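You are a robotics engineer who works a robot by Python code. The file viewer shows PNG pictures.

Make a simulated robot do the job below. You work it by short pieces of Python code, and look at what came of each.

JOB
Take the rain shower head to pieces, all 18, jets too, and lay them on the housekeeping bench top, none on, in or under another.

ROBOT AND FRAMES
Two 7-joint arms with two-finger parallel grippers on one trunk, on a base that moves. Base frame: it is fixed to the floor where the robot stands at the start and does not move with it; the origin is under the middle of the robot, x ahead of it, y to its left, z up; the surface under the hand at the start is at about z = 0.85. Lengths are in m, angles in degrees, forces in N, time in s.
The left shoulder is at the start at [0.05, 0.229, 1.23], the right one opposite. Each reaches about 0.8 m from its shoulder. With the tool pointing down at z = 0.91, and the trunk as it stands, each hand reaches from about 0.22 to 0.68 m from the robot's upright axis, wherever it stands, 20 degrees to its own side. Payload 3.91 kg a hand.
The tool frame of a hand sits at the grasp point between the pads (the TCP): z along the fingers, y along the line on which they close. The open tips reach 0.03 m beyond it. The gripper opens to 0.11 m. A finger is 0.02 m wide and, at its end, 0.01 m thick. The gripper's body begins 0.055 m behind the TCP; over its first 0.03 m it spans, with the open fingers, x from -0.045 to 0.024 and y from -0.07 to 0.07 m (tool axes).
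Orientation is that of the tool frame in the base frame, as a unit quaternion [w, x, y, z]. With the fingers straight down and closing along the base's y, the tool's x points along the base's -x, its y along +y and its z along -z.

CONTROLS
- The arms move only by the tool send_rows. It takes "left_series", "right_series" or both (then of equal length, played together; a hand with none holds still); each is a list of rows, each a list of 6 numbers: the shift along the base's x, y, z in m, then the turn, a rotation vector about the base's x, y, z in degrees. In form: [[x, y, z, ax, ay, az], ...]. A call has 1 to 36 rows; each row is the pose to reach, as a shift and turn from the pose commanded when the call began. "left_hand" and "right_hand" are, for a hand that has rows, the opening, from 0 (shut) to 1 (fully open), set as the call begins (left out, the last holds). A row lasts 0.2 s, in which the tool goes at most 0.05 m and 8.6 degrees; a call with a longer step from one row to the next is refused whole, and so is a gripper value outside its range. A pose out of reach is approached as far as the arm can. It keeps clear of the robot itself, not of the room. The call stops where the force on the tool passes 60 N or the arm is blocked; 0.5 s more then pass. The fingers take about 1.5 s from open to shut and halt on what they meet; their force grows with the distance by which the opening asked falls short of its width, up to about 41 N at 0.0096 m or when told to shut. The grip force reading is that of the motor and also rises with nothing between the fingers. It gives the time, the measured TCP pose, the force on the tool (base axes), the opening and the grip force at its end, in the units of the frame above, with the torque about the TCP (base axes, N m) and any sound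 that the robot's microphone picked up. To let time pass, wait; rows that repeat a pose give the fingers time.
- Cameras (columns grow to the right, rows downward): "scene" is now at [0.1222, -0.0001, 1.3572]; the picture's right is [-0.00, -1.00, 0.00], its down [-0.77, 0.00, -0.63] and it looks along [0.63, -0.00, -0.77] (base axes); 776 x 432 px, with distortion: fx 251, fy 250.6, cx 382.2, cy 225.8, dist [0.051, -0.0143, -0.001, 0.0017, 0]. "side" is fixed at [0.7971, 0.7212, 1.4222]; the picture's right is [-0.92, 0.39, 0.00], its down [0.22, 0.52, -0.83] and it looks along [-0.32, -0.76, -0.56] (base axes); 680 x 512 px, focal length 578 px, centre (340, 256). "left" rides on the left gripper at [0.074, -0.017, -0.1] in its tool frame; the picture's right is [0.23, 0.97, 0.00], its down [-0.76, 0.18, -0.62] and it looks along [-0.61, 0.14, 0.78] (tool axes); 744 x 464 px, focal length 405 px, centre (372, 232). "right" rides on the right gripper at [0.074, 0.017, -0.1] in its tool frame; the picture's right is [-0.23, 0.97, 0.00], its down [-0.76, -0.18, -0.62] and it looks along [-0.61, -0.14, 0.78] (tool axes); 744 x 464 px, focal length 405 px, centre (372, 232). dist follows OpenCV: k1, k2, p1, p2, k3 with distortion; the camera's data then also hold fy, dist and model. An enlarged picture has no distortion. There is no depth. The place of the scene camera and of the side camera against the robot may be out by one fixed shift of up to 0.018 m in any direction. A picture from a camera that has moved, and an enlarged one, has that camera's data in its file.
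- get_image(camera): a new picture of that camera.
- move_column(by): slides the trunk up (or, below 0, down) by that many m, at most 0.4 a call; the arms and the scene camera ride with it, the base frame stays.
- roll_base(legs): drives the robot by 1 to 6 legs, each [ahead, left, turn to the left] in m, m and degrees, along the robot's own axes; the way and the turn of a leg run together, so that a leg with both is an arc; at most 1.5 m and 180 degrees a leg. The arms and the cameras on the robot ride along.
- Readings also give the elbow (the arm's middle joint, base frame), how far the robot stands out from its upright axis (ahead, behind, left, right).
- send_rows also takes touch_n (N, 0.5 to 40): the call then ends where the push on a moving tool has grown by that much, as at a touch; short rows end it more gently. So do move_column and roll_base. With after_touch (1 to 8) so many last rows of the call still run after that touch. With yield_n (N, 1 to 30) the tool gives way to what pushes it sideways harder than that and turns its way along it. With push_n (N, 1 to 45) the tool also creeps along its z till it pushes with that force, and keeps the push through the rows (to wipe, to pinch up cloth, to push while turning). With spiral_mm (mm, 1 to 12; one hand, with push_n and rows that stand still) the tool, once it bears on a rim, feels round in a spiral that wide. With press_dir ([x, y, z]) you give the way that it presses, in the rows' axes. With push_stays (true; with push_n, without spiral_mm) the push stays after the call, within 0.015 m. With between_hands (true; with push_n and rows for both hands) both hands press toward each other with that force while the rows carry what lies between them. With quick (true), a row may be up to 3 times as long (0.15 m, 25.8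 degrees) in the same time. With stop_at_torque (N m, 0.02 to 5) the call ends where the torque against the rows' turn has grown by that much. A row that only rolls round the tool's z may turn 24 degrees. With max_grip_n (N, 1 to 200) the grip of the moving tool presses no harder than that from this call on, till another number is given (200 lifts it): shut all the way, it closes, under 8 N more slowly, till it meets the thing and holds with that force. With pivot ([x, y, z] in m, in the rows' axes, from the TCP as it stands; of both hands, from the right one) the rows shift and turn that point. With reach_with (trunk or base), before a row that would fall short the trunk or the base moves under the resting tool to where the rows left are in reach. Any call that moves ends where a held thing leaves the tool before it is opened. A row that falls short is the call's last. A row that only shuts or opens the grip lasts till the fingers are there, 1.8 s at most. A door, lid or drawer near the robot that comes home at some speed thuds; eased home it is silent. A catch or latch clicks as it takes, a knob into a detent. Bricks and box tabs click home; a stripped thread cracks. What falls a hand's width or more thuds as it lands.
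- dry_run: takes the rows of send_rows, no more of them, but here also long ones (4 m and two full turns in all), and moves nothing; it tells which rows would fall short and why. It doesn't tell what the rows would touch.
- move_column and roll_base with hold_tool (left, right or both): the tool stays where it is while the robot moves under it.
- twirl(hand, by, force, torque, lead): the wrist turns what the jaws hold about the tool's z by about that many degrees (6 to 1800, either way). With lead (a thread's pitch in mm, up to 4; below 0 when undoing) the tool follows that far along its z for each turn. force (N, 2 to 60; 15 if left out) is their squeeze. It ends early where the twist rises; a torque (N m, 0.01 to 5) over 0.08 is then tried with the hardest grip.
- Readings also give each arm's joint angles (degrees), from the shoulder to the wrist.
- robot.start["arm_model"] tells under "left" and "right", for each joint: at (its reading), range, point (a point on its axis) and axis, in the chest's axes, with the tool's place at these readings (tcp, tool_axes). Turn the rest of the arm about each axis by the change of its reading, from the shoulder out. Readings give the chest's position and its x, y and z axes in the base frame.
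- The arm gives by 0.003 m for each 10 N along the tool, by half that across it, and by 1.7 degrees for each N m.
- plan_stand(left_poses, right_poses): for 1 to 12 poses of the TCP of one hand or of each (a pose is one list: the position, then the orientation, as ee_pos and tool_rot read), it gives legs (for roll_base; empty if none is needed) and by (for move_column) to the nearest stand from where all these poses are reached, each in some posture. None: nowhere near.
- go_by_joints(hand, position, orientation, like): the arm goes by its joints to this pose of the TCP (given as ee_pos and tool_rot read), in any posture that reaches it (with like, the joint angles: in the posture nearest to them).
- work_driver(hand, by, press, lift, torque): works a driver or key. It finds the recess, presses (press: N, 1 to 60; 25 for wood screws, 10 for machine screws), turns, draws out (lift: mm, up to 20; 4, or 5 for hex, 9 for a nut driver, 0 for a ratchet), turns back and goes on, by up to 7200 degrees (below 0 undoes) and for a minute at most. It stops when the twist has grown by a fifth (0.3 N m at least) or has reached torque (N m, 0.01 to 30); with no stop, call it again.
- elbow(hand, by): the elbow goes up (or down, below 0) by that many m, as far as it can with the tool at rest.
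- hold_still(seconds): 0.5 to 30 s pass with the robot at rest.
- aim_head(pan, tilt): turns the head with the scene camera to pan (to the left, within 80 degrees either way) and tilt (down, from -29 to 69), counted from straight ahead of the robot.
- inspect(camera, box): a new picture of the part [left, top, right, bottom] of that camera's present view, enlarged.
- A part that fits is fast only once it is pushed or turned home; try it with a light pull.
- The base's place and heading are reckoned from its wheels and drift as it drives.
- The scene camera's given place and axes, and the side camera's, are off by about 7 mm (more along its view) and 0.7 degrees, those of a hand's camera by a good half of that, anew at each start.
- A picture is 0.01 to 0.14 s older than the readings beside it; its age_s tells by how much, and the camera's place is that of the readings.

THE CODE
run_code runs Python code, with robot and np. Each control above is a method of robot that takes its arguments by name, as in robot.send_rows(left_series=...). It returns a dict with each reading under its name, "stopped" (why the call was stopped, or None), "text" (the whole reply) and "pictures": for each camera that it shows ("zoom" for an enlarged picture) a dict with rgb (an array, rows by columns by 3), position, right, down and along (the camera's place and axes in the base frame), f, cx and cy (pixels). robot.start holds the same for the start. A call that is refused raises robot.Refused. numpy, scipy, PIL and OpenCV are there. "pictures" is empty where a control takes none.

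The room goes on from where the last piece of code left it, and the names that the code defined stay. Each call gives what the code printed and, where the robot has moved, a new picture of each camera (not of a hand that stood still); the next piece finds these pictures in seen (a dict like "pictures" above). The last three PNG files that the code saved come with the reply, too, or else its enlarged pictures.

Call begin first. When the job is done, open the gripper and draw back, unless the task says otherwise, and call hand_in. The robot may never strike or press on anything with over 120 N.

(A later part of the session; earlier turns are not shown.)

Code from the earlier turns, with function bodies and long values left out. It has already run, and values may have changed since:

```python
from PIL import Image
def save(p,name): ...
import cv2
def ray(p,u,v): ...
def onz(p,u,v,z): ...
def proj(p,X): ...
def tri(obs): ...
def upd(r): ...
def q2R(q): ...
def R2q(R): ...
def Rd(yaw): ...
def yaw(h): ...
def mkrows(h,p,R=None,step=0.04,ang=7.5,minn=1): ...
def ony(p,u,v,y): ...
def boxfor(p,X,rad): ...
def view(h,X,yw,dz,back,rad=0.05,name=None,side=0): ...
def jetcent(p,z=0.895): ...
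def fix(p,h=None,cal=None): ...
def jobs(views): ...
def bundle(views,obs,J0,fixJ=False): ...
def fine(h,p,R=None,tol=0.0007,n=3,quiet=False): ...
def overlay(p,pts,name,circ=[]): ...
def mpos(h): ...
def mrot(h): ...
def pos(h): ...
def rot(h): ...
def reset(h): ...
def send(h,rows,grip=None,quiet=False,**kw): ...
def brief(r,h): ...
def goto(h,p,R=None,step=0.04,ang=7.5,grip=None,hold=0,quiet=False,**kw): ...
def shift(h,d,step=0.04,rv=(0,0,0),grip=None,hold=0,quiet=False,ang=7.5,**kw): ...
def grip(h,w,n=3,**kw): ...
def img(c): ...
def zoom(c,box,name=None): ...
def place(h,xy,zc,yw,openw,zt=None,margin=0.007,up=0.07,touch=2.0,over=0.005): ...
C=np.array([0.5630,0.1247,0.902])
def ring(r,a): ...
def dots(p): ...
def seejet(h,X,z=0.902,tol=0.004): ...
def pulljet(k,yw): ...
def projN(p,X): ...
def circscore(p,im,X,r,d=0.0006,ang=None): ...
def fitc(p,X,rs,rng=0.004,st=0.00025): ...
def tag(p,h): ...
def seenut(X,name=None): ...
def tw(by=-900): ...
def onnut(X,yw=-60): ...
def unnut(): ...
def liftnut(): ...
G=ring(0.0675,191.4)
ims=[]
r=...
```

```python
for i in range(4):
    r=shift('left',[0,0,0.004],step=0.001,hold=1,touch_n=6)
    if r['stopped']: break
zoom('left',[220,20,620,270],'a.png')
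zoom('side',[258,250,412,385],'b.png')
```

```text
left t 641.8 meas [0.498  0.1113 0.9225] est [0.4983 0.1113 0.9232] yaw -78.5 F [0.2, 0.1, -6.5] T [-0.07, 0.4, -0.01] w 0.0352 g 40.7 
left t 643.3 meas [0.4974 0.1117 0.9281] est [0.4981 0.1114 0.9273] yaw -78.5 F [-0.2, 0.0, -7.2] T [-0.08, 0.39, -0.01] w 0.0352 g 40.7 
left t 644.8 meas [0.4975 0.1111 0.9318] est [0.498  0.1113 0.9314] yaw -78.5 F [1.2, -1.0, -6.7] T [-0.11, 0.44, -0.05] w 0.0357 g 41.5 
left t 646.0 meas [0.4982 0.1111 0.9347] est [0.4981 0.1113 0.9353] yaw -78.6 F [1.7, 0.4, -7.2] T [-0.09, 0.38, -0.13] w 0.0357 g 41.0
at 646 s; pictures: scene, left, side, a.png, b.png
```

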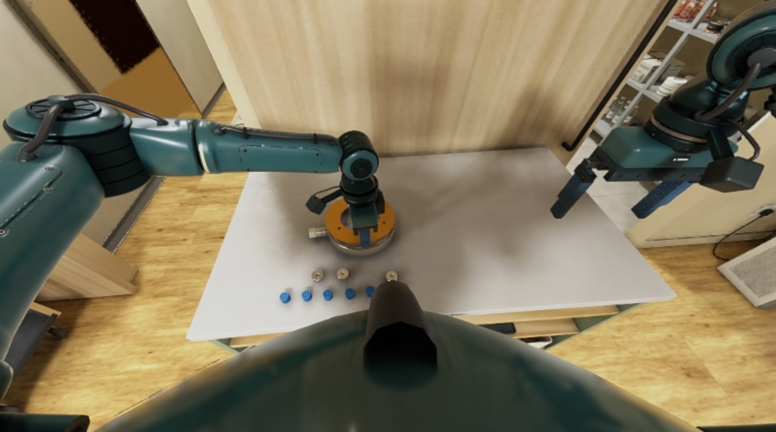

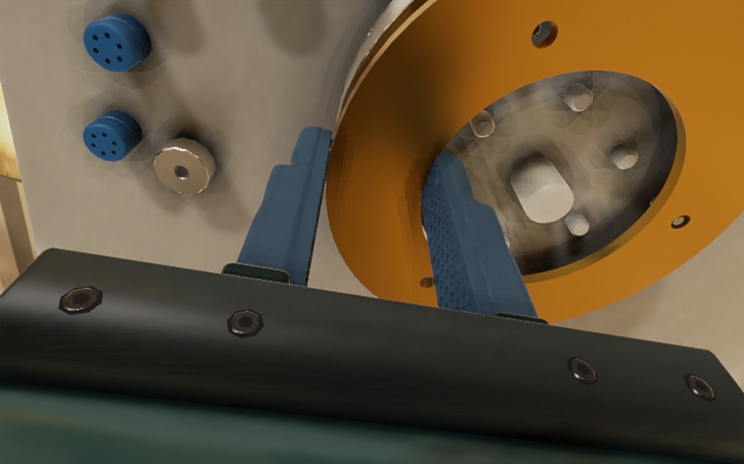

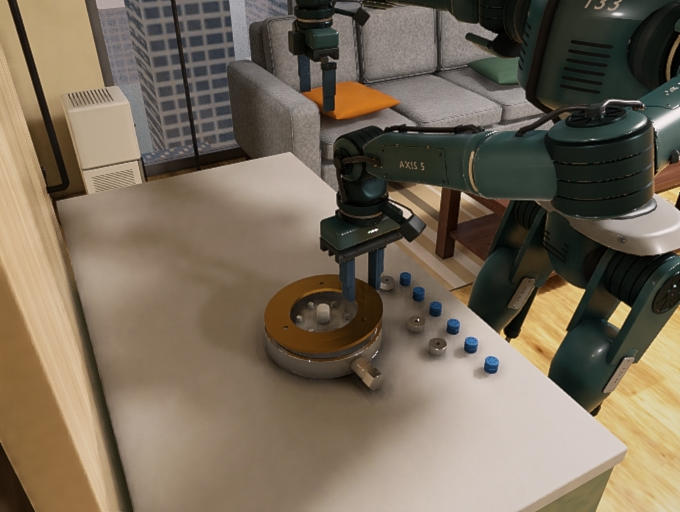

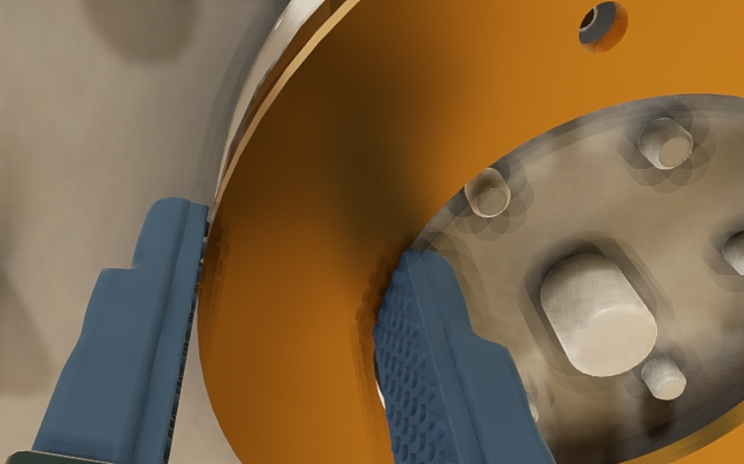

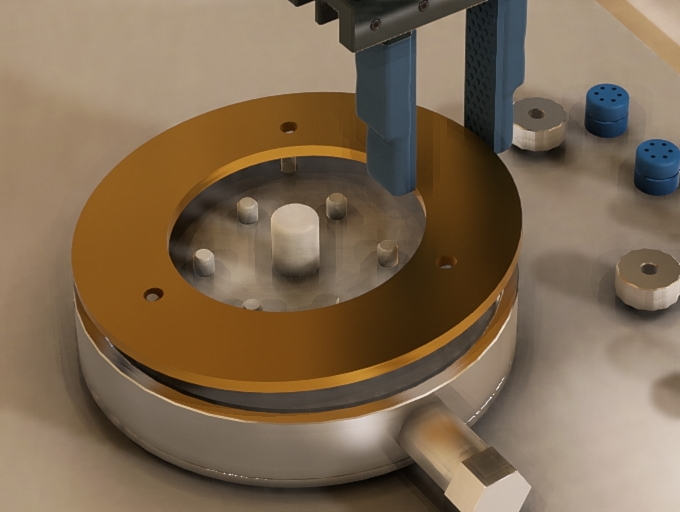

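```python
r=shift('left',[0,0,0.025],step=0.005,hold=1)
r=goto('left',[0.615,0.337,pos('left')[2]],step=0.012,hold=1)
r=shift('left',[0,0,-0.06],step=0.008,hold=1)
zoom('side',[160,330,400,512],'b.png')
```

```text
left t 647.4 meas [0.4968 0.1123 0.9609] est [0.4978 0.1115 0.9604] yaw -78.6 F [-1.4, -1.2, -5.8] T [-0.08, 0.42, 0.0] w 0.0358 g 41.5 
left t 652.5 meas [0.6162 0.3369 0.9621] est [0.6152 0.337  0.9607] yaw -78.6 F [-0.1, -0.1, -5.4] T [-0.09, 0.4, -0.04] w 0.0358 g 41.0 
left t 655.0 meas [0.6152 0.3376 0.902 ] est [0.6152 0.3371 0.901 ] yaw -78.6 F [0.3, 0.3, -6.3] T [-0.1, 0.41, 0.02] w 0.0358 g 41.0
at 655 s; pictures: scene, left, side, b.png
```

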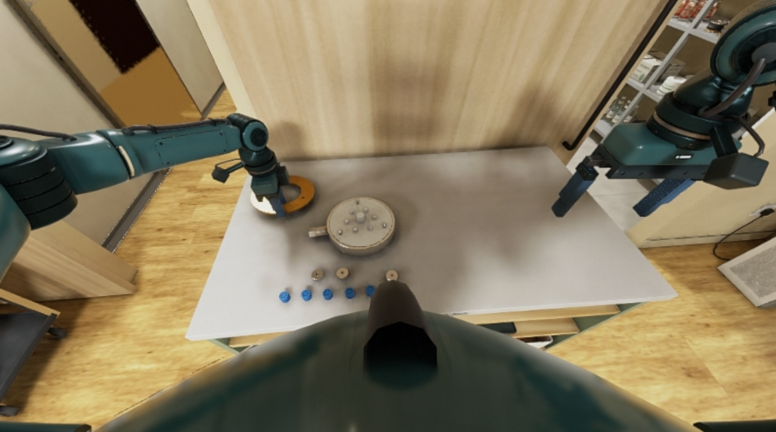

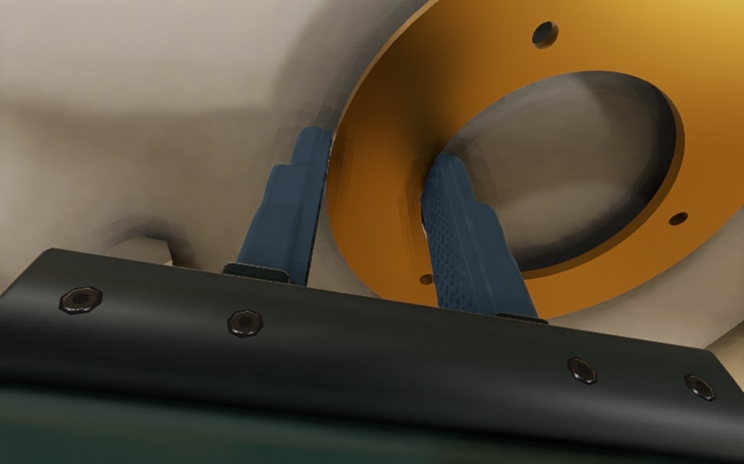

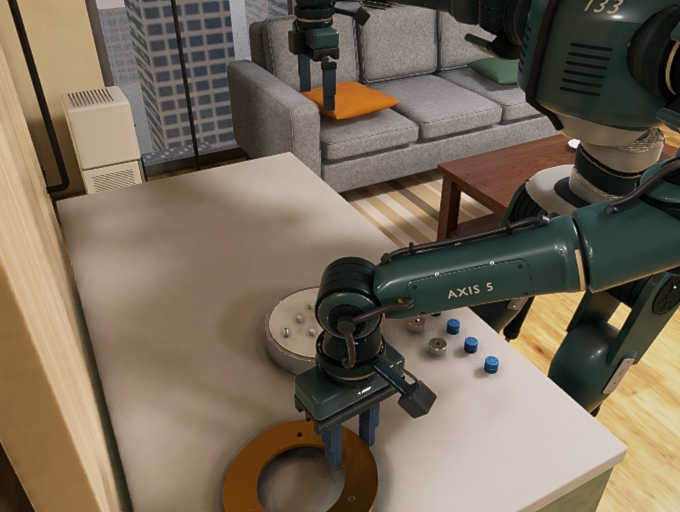

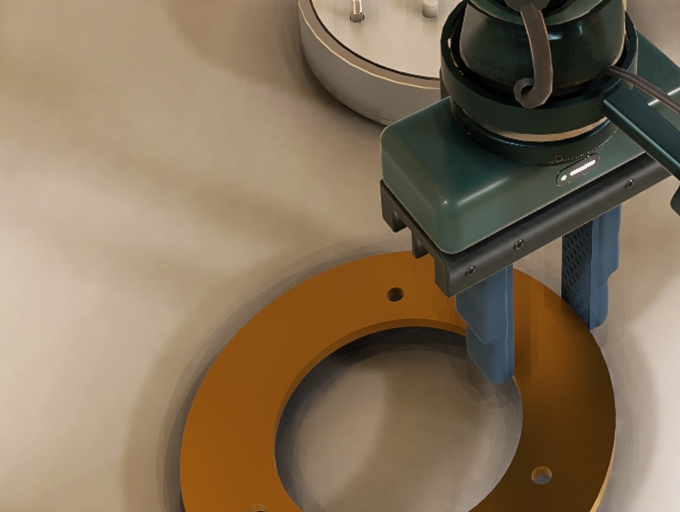

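```python
r=goto('left',[0.615,0.337,0.888],step=0.003,hold=1,touch_n=8)
r=goto('left',[0.615,0.337,0.879],step=0.0005,hold=1,touch_n=8)
if pos('left')[2]<0.884:
    grip('left',0.048,n=5)
    shift('left',[0,0,0.015],step=0.004,quiet=True)
    shift('left',[0,0,0.08],step=0.03,hold=1)
    zoom('left',[220,0,744,300],'c.png')
    goto('left',[0.505,0.125,0.99],Rd(0),grip=0.11,hold=4)
    pP=zoom('left',[170,10,570,300],'a.png')
    zoom('side',[258,270,392,395],'b.png')
```

```text
left t 656.9 meas [0.617  0.3356 0.8889] est [0.6154 0.3367 0.8882] yaw -78.6 F [-0.9, 0.1, -4.0] T [-0.02, 0.16, -0.02] w 0.0354 g 41.3 
left t 661.1 meas [0.6158 0.336  0.8818] est [0.6152 0.3368 0.8796] yaw -78.6 F [0.8, -1.0, 0.4] T [-0.02, -0.31, -0.01] w 0.0354 g 41.4 
left t 664.0 meas [0.6134 0.3365 0.8822] est [0.6148 0.3367 0.8801] yaw -78.6 F [-0.04, -0.05, -0.33] T [-0.03, 0.02, 0.02] w 0.0473 g 0.0 
left t 666.4 meas [0.6139 0.3356 0.9739] est [0.6145 0.3362 0.9748] yaw -78.6 F [0.5, 0.4, -0.5] T [0.05, 0.0, 0.01] w 0.0473 g 0.1 
left t 669.4 meas [0.5042 0.1261 0.9901] est [0.5048 0.1252 0.99  ] yaw 0.0 F [0.02, -0.04, -0.04] T [0.0, -0.03, 0.03] w 0.1098 g 0.1
at 669 s; pictures: scene, left, side, c.png, a.png, b.png
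```

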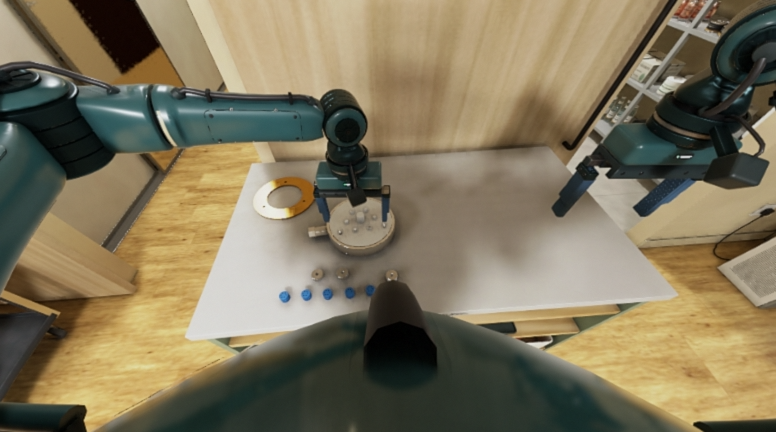

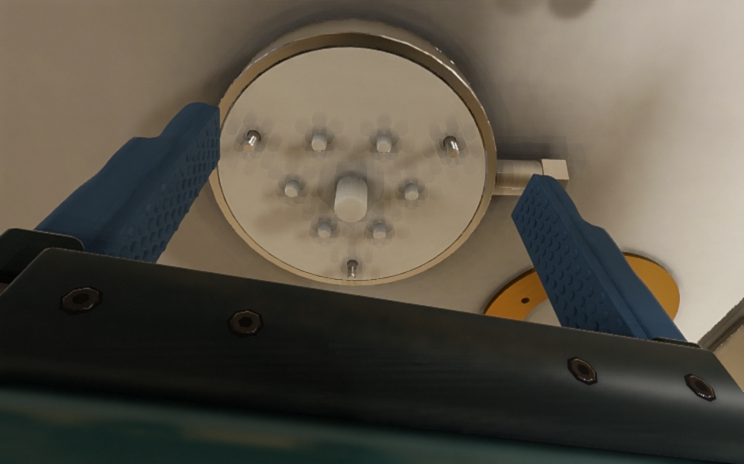

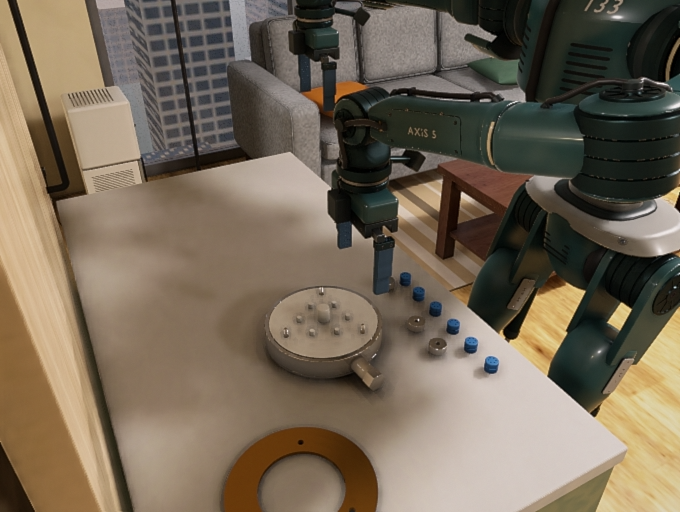

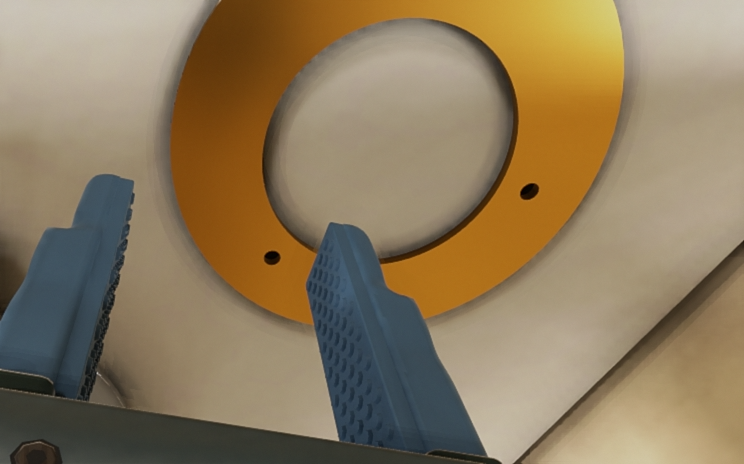

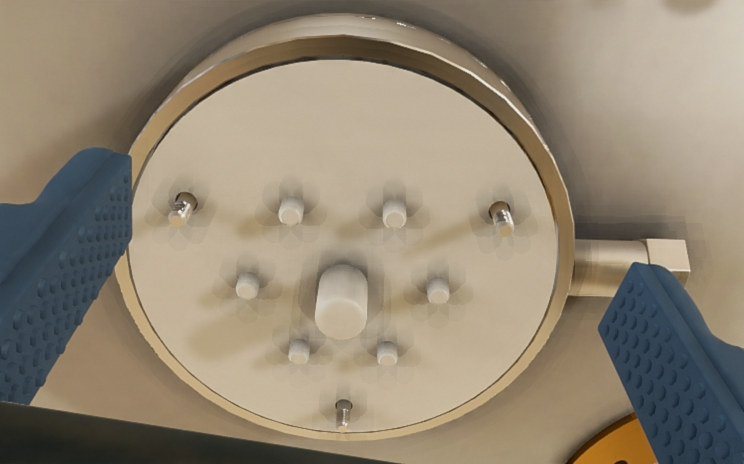

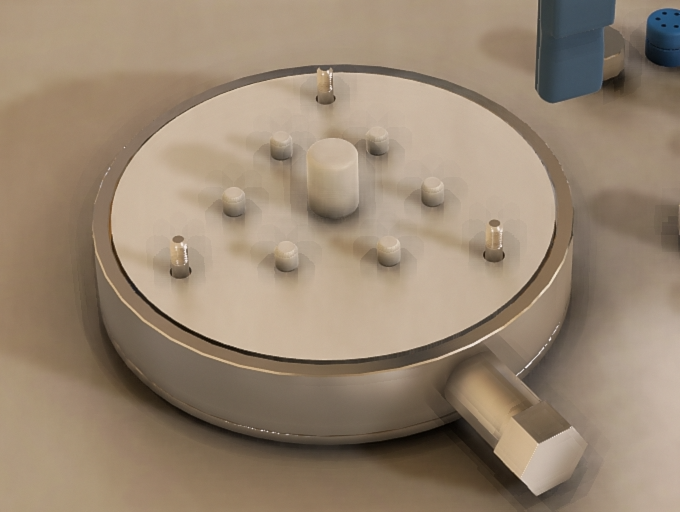

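```python
sc=img('scene')
for n,uv,z in [('jet .3746,.2758',(284,296),0.868),('knob',(360,215),0.907),('ring .68,.35',(283,197),0.854),('FL',(187,338),.85),('BL',(250,163),.85),('BR',(549,147),.85),('FR',(678,295),.85),('inlet',(309,233),.868)]: print(n,onz(sc,*uv,z))
sd=img('side')
for n,uv,z in [('jet .3746,.2758',(491,361),0.868),('knob',(323,307),0.907),('FL',(627,450),.85),('Ledge',(531,511),.85),('FR',(291,152),.85),('BR',(57,201),.85),('back',(130,511),.85),('inlet',(375,383),.868)]: print(n,onz(sd,*uv,z))
K=fitc(pP,[C[0],C[1],0.884],[(0.079,1),(0.0805,1)],rng=0.003,st=0.0005); print(K)
K2=fitc(pP,[C[0],C[1],0.906],[(0.009,1)],rng=0.003); print(K2)
goto('left',[*C[:2],0.965],Rd(11.4),grip=0.028,hold=6,quiet=True)
goto('left',[*C[:2],0.944],Rd(11.4),step=0.01,hold=2)
p=zoom('left',[270,60,530,230])
K=fitc(p,[C[0],C[1],0.9055],[(0.009,1)],rng=0.003); print(K)
overlay(p,[K],'a.png',[(K,0.009)])
```

```text
jet .3746,.2758 [0.3858 0.2649 0.868 ]
knob [0.5727 0.1174 0.907 ]
ring .68,.35 [0.6889 0.3461 0.854 ]
FL [0.3132 0.4319 0.85  ]
BL [0.8494 0.4915 0.85  ]
BR [ 0.9313 -0.5049  0.85  ]
FR [ 0.3989 -0.5432  0.85  ]
inlet [0.5483 0.2442 0.868 ]
jet .3746,.2758 [0.3883 0.2786 0.868 ]
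knob [0.5719 0.1279 0.907 ]
FL [0.3142 0.4507 0.85  ]
Ledge [0.4687 0.4698 0.85  ]
FR [ 0.4011 -0.517   0.85  ]
BR [ 0.9246 -0.4719  0.85  ]
back [0.8638 0.3026 0.85  ]
inlet [0.55   0.2536 0.868 ]
[0.5642 0.124  0.884 ]
[0.565 0.124 0.906]
left t 672.2 meas [0.5658 0.1243 0.9433] est [0.5645 0.1241 0.9439] yaw 11.4 F [0.34, -0.33, 0.1] T [0.02, -0.02, 0.0] w 0.0279 g 0.1 
[0.5642 0.1237 0.9055]
at 672 s; pictures: scene, left, side, a.png
```

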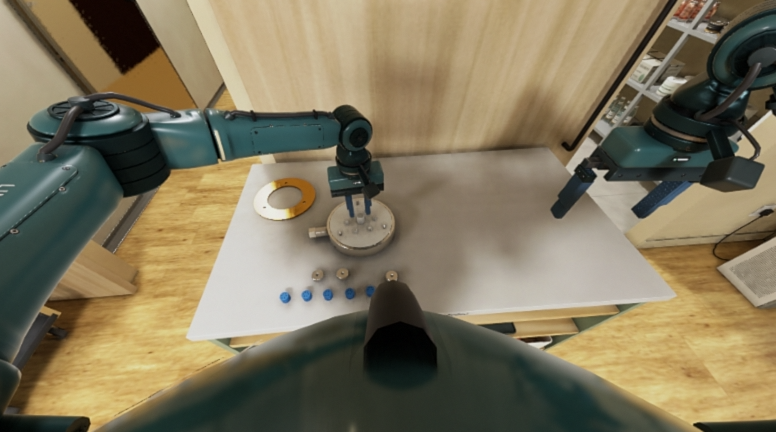

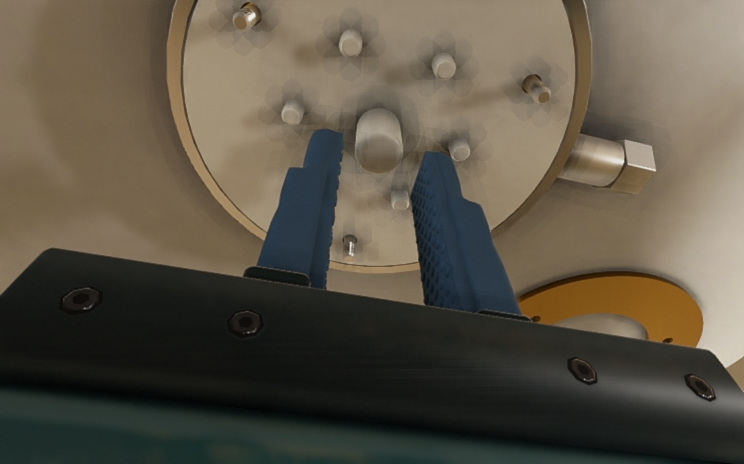

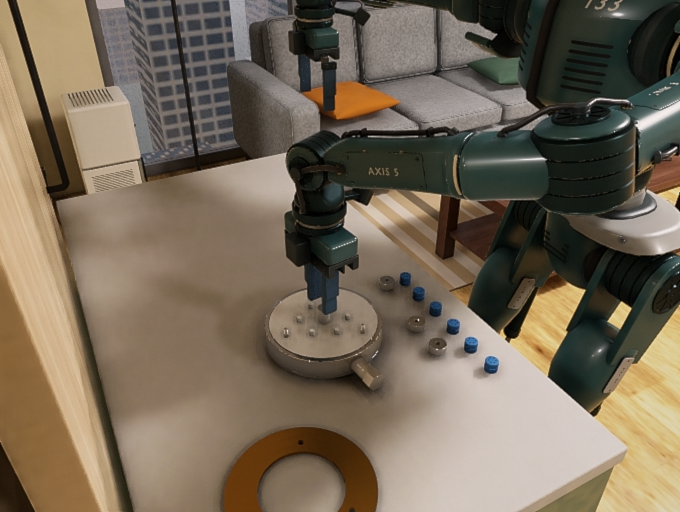

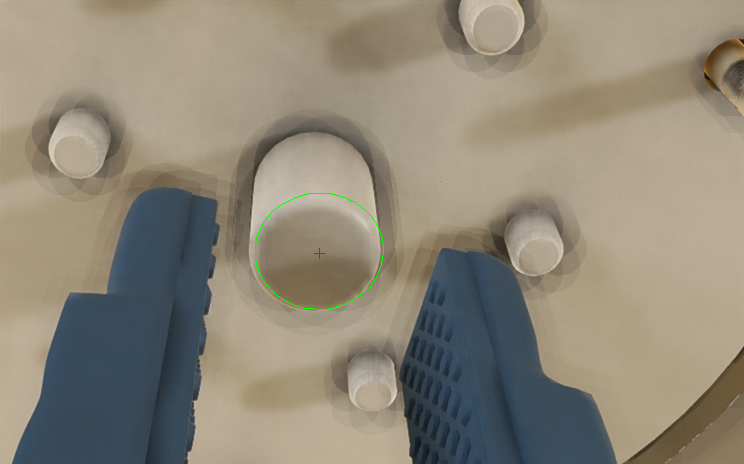

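```python
r=goto('left',[0.5642,0.1238,0.9185],Rd(11.4),step=0.002,touch_n=3,hold=1)
if not r['stopped']:
    r=grip('left',0.0,n=6,max_grip_n=30)
    for i in range(6):
        r=shift('left',[0,0,0.004],step=0.001,hold=1,touch_n=7)
        if r['stopped']: break
zoom('side',[258,250,412,385],'b.png')
```

```text
left t 675.2 meas [0.5642 0.1243 0.9185] est [0.5642 0.1239 0.9185] yaw 11.4 F [0.0, 0.1, 0.3] T [-0.01, 0.02, 0.02] w 0.0279 g 0.2 
left t 677.2 meas [0.5642 0.1242 0.9184] est [0.5642 0.124  0.9185] yaw 11.4 F [0.09, -0.17, 0.09] T [-0.1, 0.08, -0.06] w 0.0172 g 24.6 
left t 678.4 meas [0.5621 0.123  0.9208] est [0.5638 0.1238 0.9221] yaw 11.4 F [0.2, 0.4, -2.7] T [-0.03, 0.0, 0.01] w 0.0172 g 24.7 
left t 679.6 meas [0.5645 0.1232 0.9257] est [0.5639 0.1237 0.9261] yaw 11.4 F [-0.6, 0.8, -1.1] T [0.02, 0.02, -0.01] w 0.0172 g 24.9 
left t 680.9 meas [0.5632 0.1233 0.9292] est [0.5638 0.1236 0.9299] yaw 11.5 F [-0.2, 0.1, -1.8] T [0.01, -0.02, 0.0] w 0.0172 g 24.6 
left t 682.0 meas [0.5634 0.1232 0.9342] est [0.5637 0.1235 0.9339] yaw 11.5 F [0.0, -1.0, -1.3] T [-0.02, 0.01, -0.03] w 0.0172 g 24.4 
left t 683.2 meas [0.5646 0.1237 0.9382] est [0.5639 0.1235 0.938 ] yaw 11.5 F [-0.8, -0.3, -1.9] T [-0.02, 0.01, -0.03] w 0.0172 g 24.2 
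left t 684.4 meas [0.5644 0.1229 0.9406] est [0.564  0.1234 0.9417] yaw 11.5 F [-0.8, 0.2, -1.6] T [0.0, 0.0, -0.02] w 0.0172 g 25.2
at 684 s; pictures: scene, left, side, b.png
```

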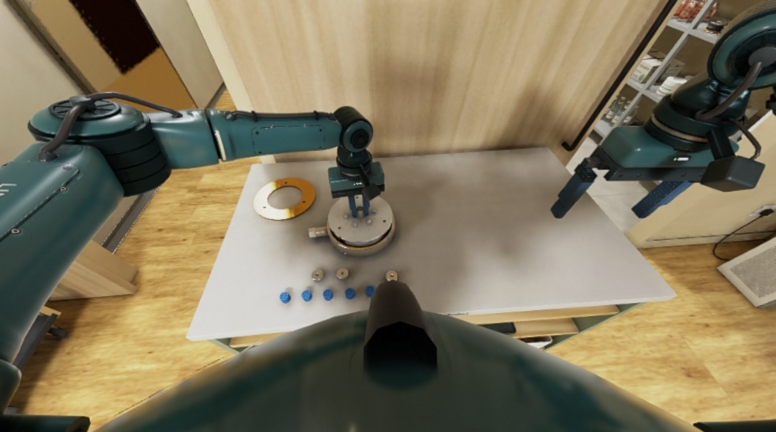

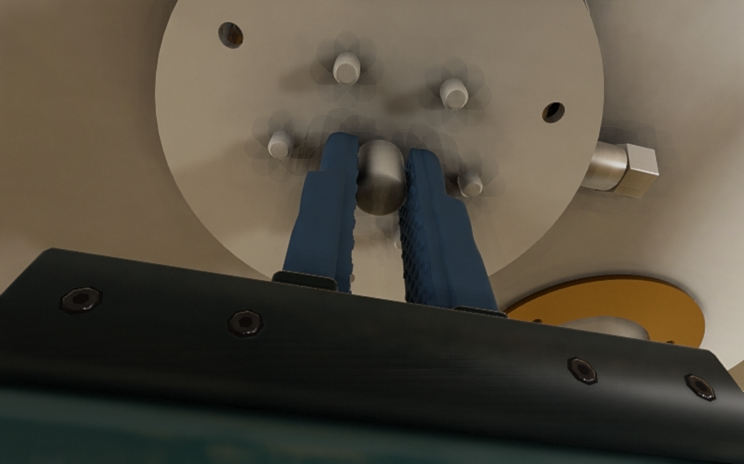

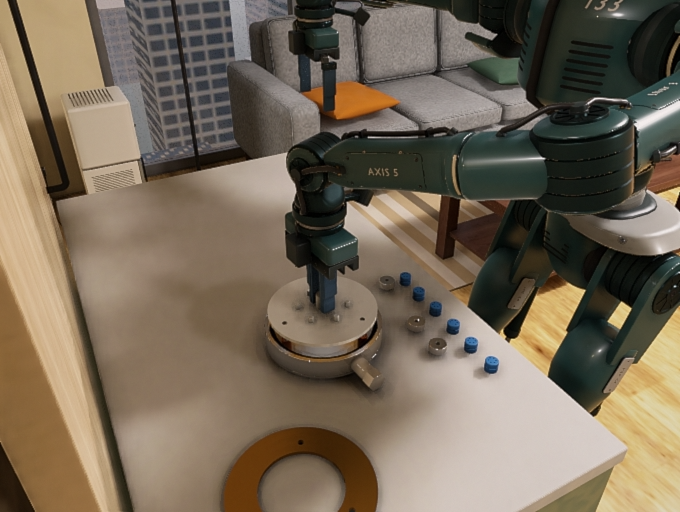

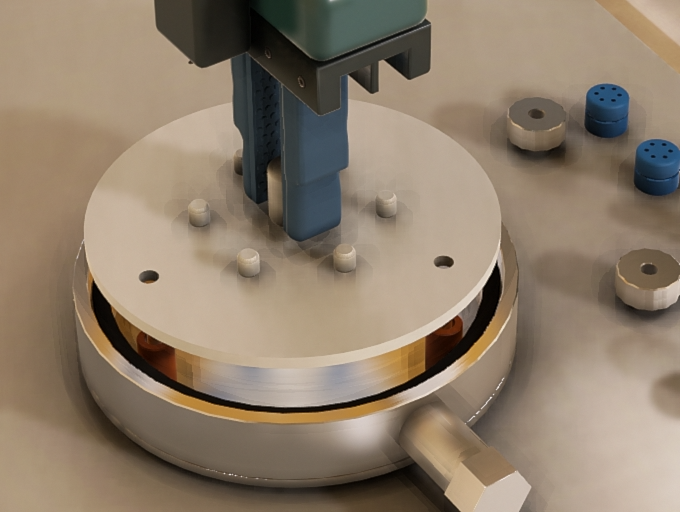

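```python
r=shift('left',[0,0,0.035],step=0.005,hold=1)
zoom('side',[248,220,412,385],'b.png')
r=goto('left',[0.478,0.362,pos('left')[2]],step=0.02,hold=2)
zoom('side',[258,270,392,395],'a.png')
zoom('scene',[315,190,405,262],'c.png')
```

```text
left t 686.1 meas [0.5644 0.1229 0.9765] est [0.5641 0.1233 0.9767] yaw 11.5 F [0.1, -0.6, -1.3] T [-0.02, 0.01, -0.02] w 0.0172 g 24.5 
left t 689.3 meas [0.4783 0.3621 0.9784] est [0.4781 0.362  0.977 ] yaw 11.4 F [-0.25, 0.48, -1.36] T [0.0, 0.0, 0.0] w 0.0172 g 24.3
at 689 s; pictures: scene, left, side, b.png, a.png, c.png
```

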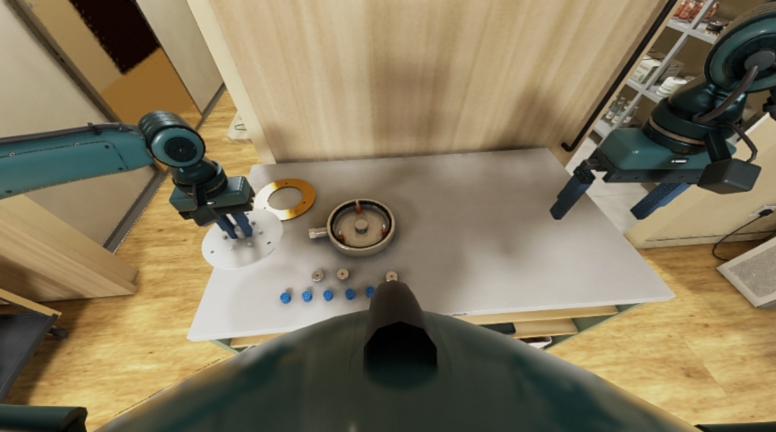

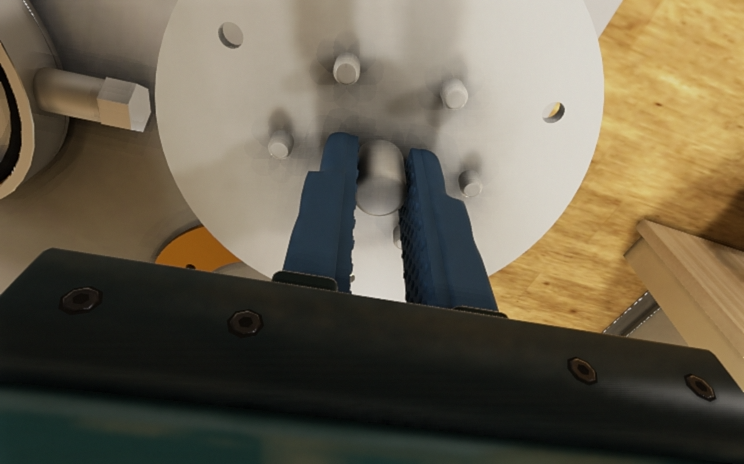

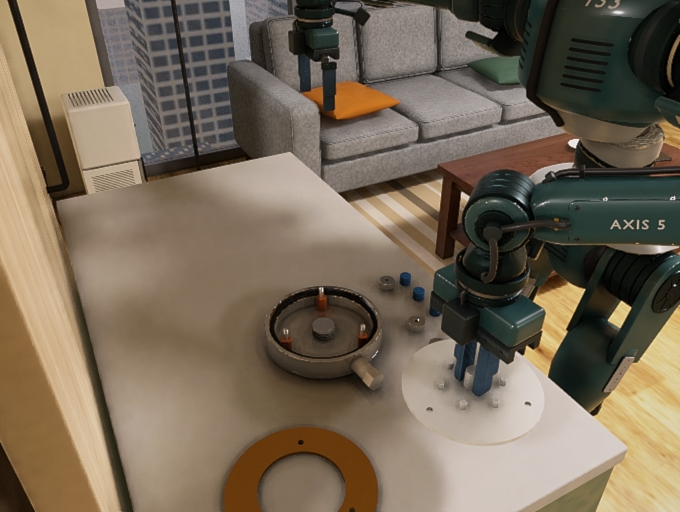

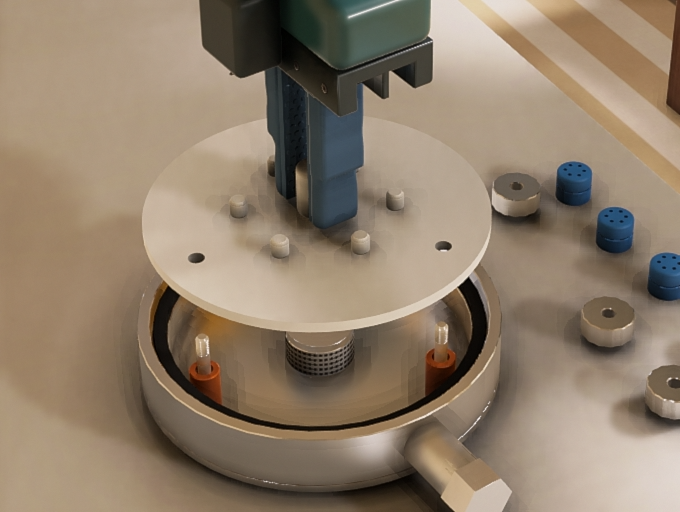

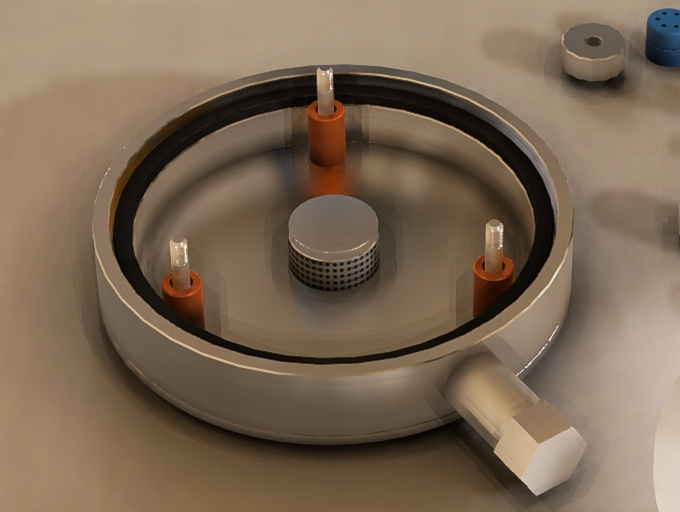

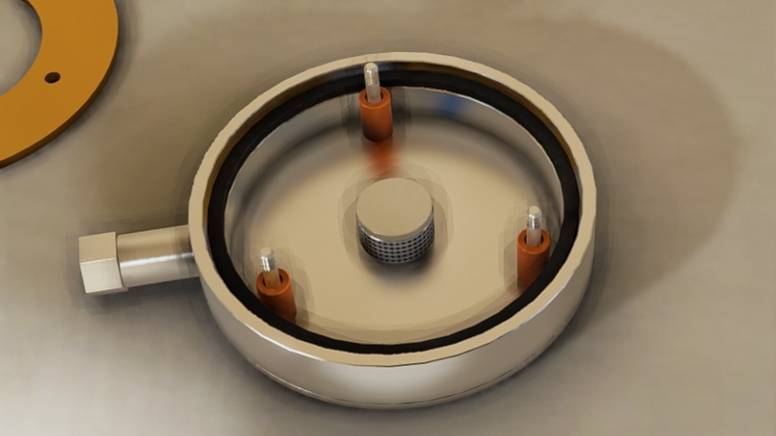

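```python
ok=place('left',[0.478,0.362],0.889,11.4,0.028,touch=3,up=0.09,over=0.006)
zoom('left',[120,0,744,330],'c.png')
if ok:
    goto('left',[0.515,0.125,0.975],Rd(0),grip=0.11,hold=4)
    pH1=zoom('left',[150,0,600,290],'a.png')
    goto('left',[0.564,0.175,0.975],Rd(-90),hold=2)
    pH2=zoom('left',[150,0,600,290],'b.png')
```

```text
left t 693.6 meas [0.477  0.3633 0.889 ] est [0.477  0.3633 0.889 ] yaw 11.4 F [0.7, 0.1, -0.3] T [-0.16, 0.07, 0.04] w 0.0172 g 25.1 STOP stopped in row 11 (left hand): the force on the tool changed by as much as was asked; the 
left t 699.1 meas [0.5187 0.1251 0.9724] est [0.5157 0.125  0.9745] yaw 0.0 F [0.52, -0.16, -0.33] T [0.01, 0.0, 0.0] w 0.1098 g 0.0 
left t 702.2 meas [0.5639 0.175  0.9747] est [0.564  0.175  0.9749] yaw -90.0 F [0.24, 0.3, 0.19] T [0.03, 0.01, 0.0] w 0.1098 g 0.1
at 702 s; pictures: scene, left, side, c.png, a.png, b.png
```

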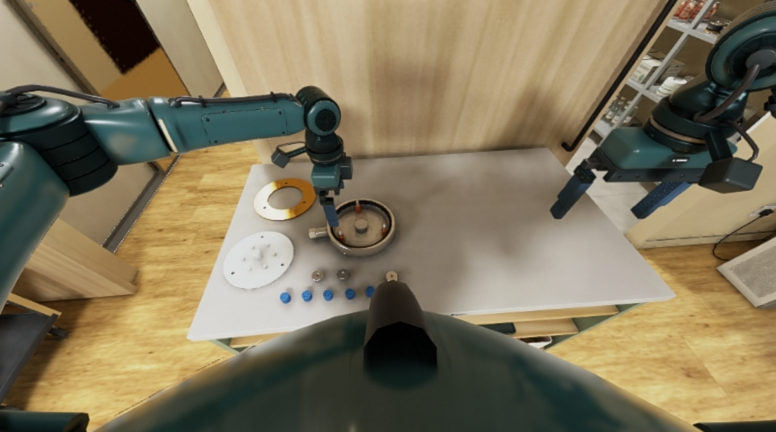

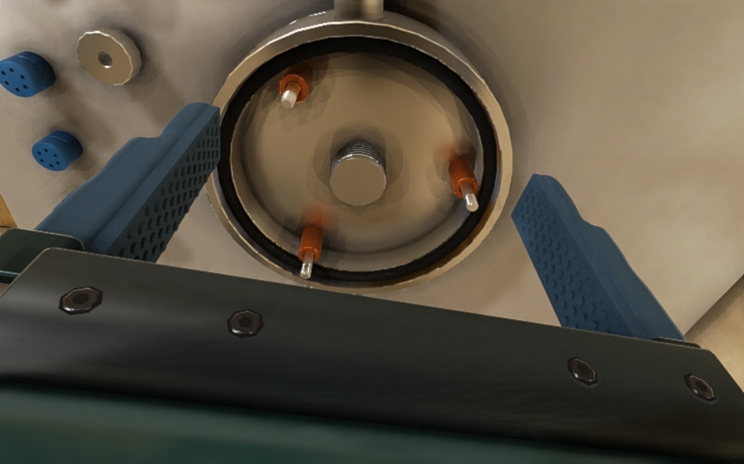

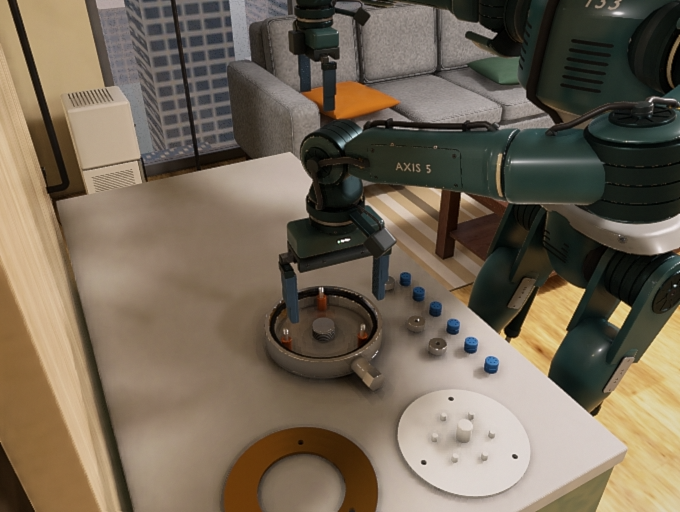

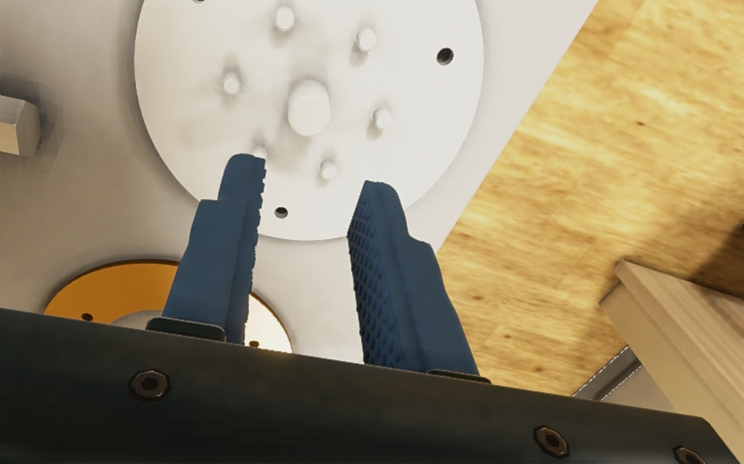

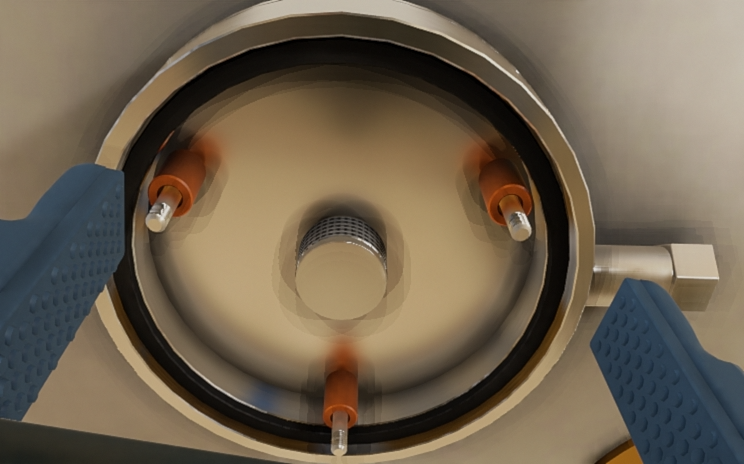

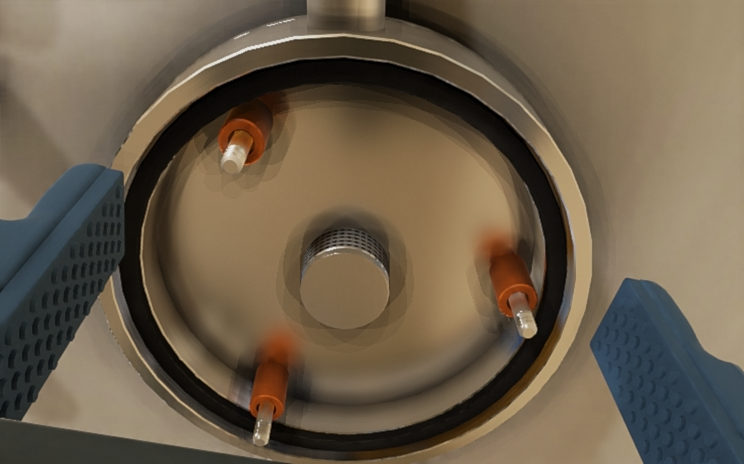

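```python
Sx,e=tri([(pH1,341,280),(pH2,344,288)]); print('strainer',Sx,e,np.linalg.norm(onz(pH2,300,288,Sx[2])-onz(pH2,389,288,Sx[2])))
for a,b in [((170,197),(267,408)),((511,204),(242,141)),((340,414),(516,301))]:
    X,e=tri([(pH1,*a),(pH2,*b)]); print('sleeve',X,e,np.linalg.norm((X-C)[:2]),np.degrees(np.arctan2(X[1]-C[1],X[0]-C[0])))
print('d',np.linalg.norm(onz(pH2,218,141,0.88)-onz(pH2,267,141,0.88)))
for a,b in [((156,221),(260,441)),((520,232),(231,165)),((339,451),(529,331))]:
    X,e=tri([(pH1,*a),(pH2,*b)]); print('stud',X,e)
overlay(pH2,[],'a.png',[([*C[:2],0.884],0.080),([*C[:2],0.884],0.086),([*C[:2],0.879],0.0725),([*C[:2],0.856],0.070)])
zoom('left',[420,90,540,250],'b.png')
zoom('side',[295,275,375,335],'c.png')
```

```text
strainer [0.5652 0.124  0.8728] [0.0007, 0.0007] 0.03277387020078455
sleeve [0.545  0.0639 0.8781] [0.0002, 0.0002] 0.06304181801630535 -107.69012781792718
sleeve [0.5229 0.1714 0.877 ] [0.0004, 0.0004] 0.06282773535894853 131.0455304701234
sleeve [0.6267 0.1359 0.8764] [0.0002, 0.0002] 0.06366221662573861 10.752204365866394
d 0.014974119136477863
stud [0.5444 0.0639 0.8971] [0.0002, 0.0002]
stud [0.523  0.1709 0.8963] [0.0007, 0.0007]
stud [0.6277 0.1364 0.8963] [0.0001, 0.0001]
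at 702 s; pictures: a.png, b.png, c.png
```

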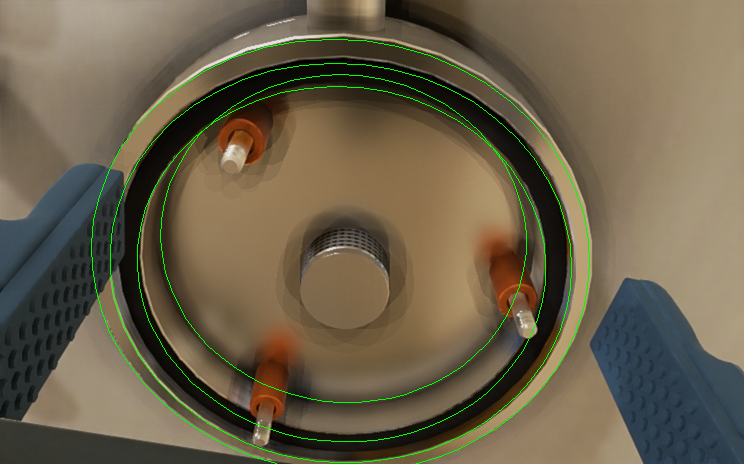

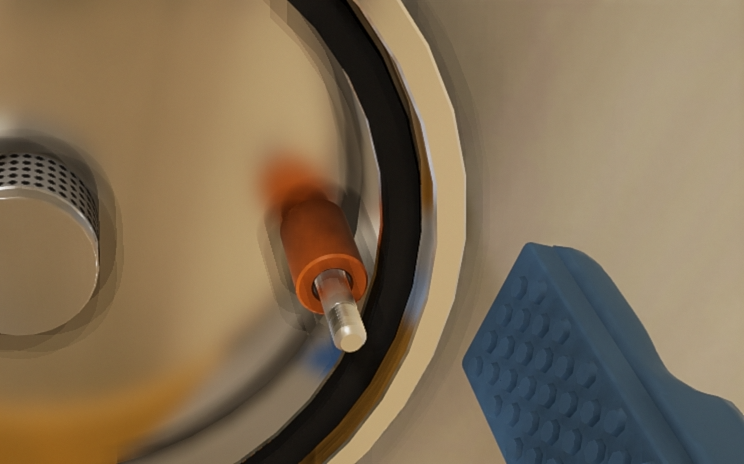

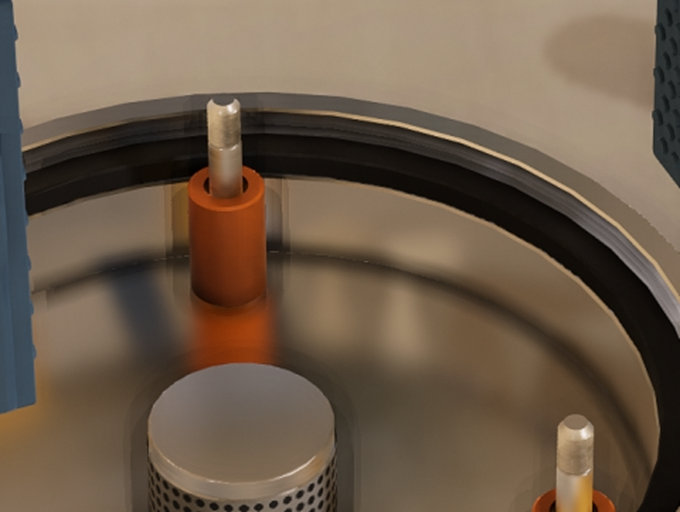

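```python
goto('left',[0.5647,0.124,0.96],Rd(0),grip=0.046,hold=4,quiet=True)
goto('left',[0.5647,0.124,0.915],Rd(0),step=0.01,hold=2)
p=zoom('left',[270,60,530,230])
K=fitc(p,[0.5647,0.124,0.873],[(0.016,1)],rng=0.003); print(K)
overlay(p,[K],'a.png',[(K,0.016)])
r=goto('left',[*K[:2],0.8925],Rd(0),step=0.002,touch_n=3,hold=1)
if not r['stopped']:
    r=grip('left',0.0,n=6,max_grip_n=15)
    for i in range(4):
        r=shift('left',[0,0,0.004],step=0.001,hold=1,touch_n=7)
        if r['stopped']: break
zoom('left',[270,60,530,230],'c.png')
zoom('side',[258,250,412,385],'b.png')
```

```text
left t 707.2 meas [0.5646 0.1246 0.9151] est [0.5647 0.1241 0.915 ] yaw -0.0 F [-0.02, -0.04, 0.23] T [-0.02, -0.01, 0.01] w 0.0462 g 0.1 
[0.5655 0.1242 0.873 ]
left t 710.0 meas [0.5665 0.1241 0.8926] est [0.5657 0.1242 0.8925] yaw -0.0 F [-1.0, 0.1, 0.2] T [0.0, -0.02, 0.01] w 0.0462 g 0.0 
left t 712.6 meas [0.5647 0.1247 0.8924] est [0.5655 0.1243 0.8925] yaw 0.0 F [-0.08, 0.02, -0.08] T [0.0, -0.02, 0.01] w 0.0308 g 12.3 
left t 713.8 meas [0.5648 0.1236 0.8962] est [0.5653 0.1242 0.8964] yaw 0.0 F [0.3, -0.3, -0.3] T [-0.02, 0.0, 0.04] w 0.0308 g 12.2 
left t 715.0 meas [0.5663 0.1245 0.9013] est [0.5655 0.1242 0.9006] yaw 0.0 F [1.4, 0.1, -0.6] T [0.01, -0.01, 0.0] w 0.0308 g 12.2 
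left t 716.5 meas [0.5654 0.1236 0.904 ] est [0.5655 0.1241 0.9045] yaw 0.1 F [0.3, 0.2, -0.7] T [-0.01, 0.02, -0.02] w 0.0308 g 12.1 
left t 717.7 meas [0.5645 0.1232 0.9073] est [0.5653 0.1239 0.9083] yaw 0.1 F [-0.5, -0.1, 0.4] T [-0.01, 0.0, -0.03] w 0.0308 g 12.1
at 718 s; pictures: scene, left, side, a.png, c.png, b.png
```

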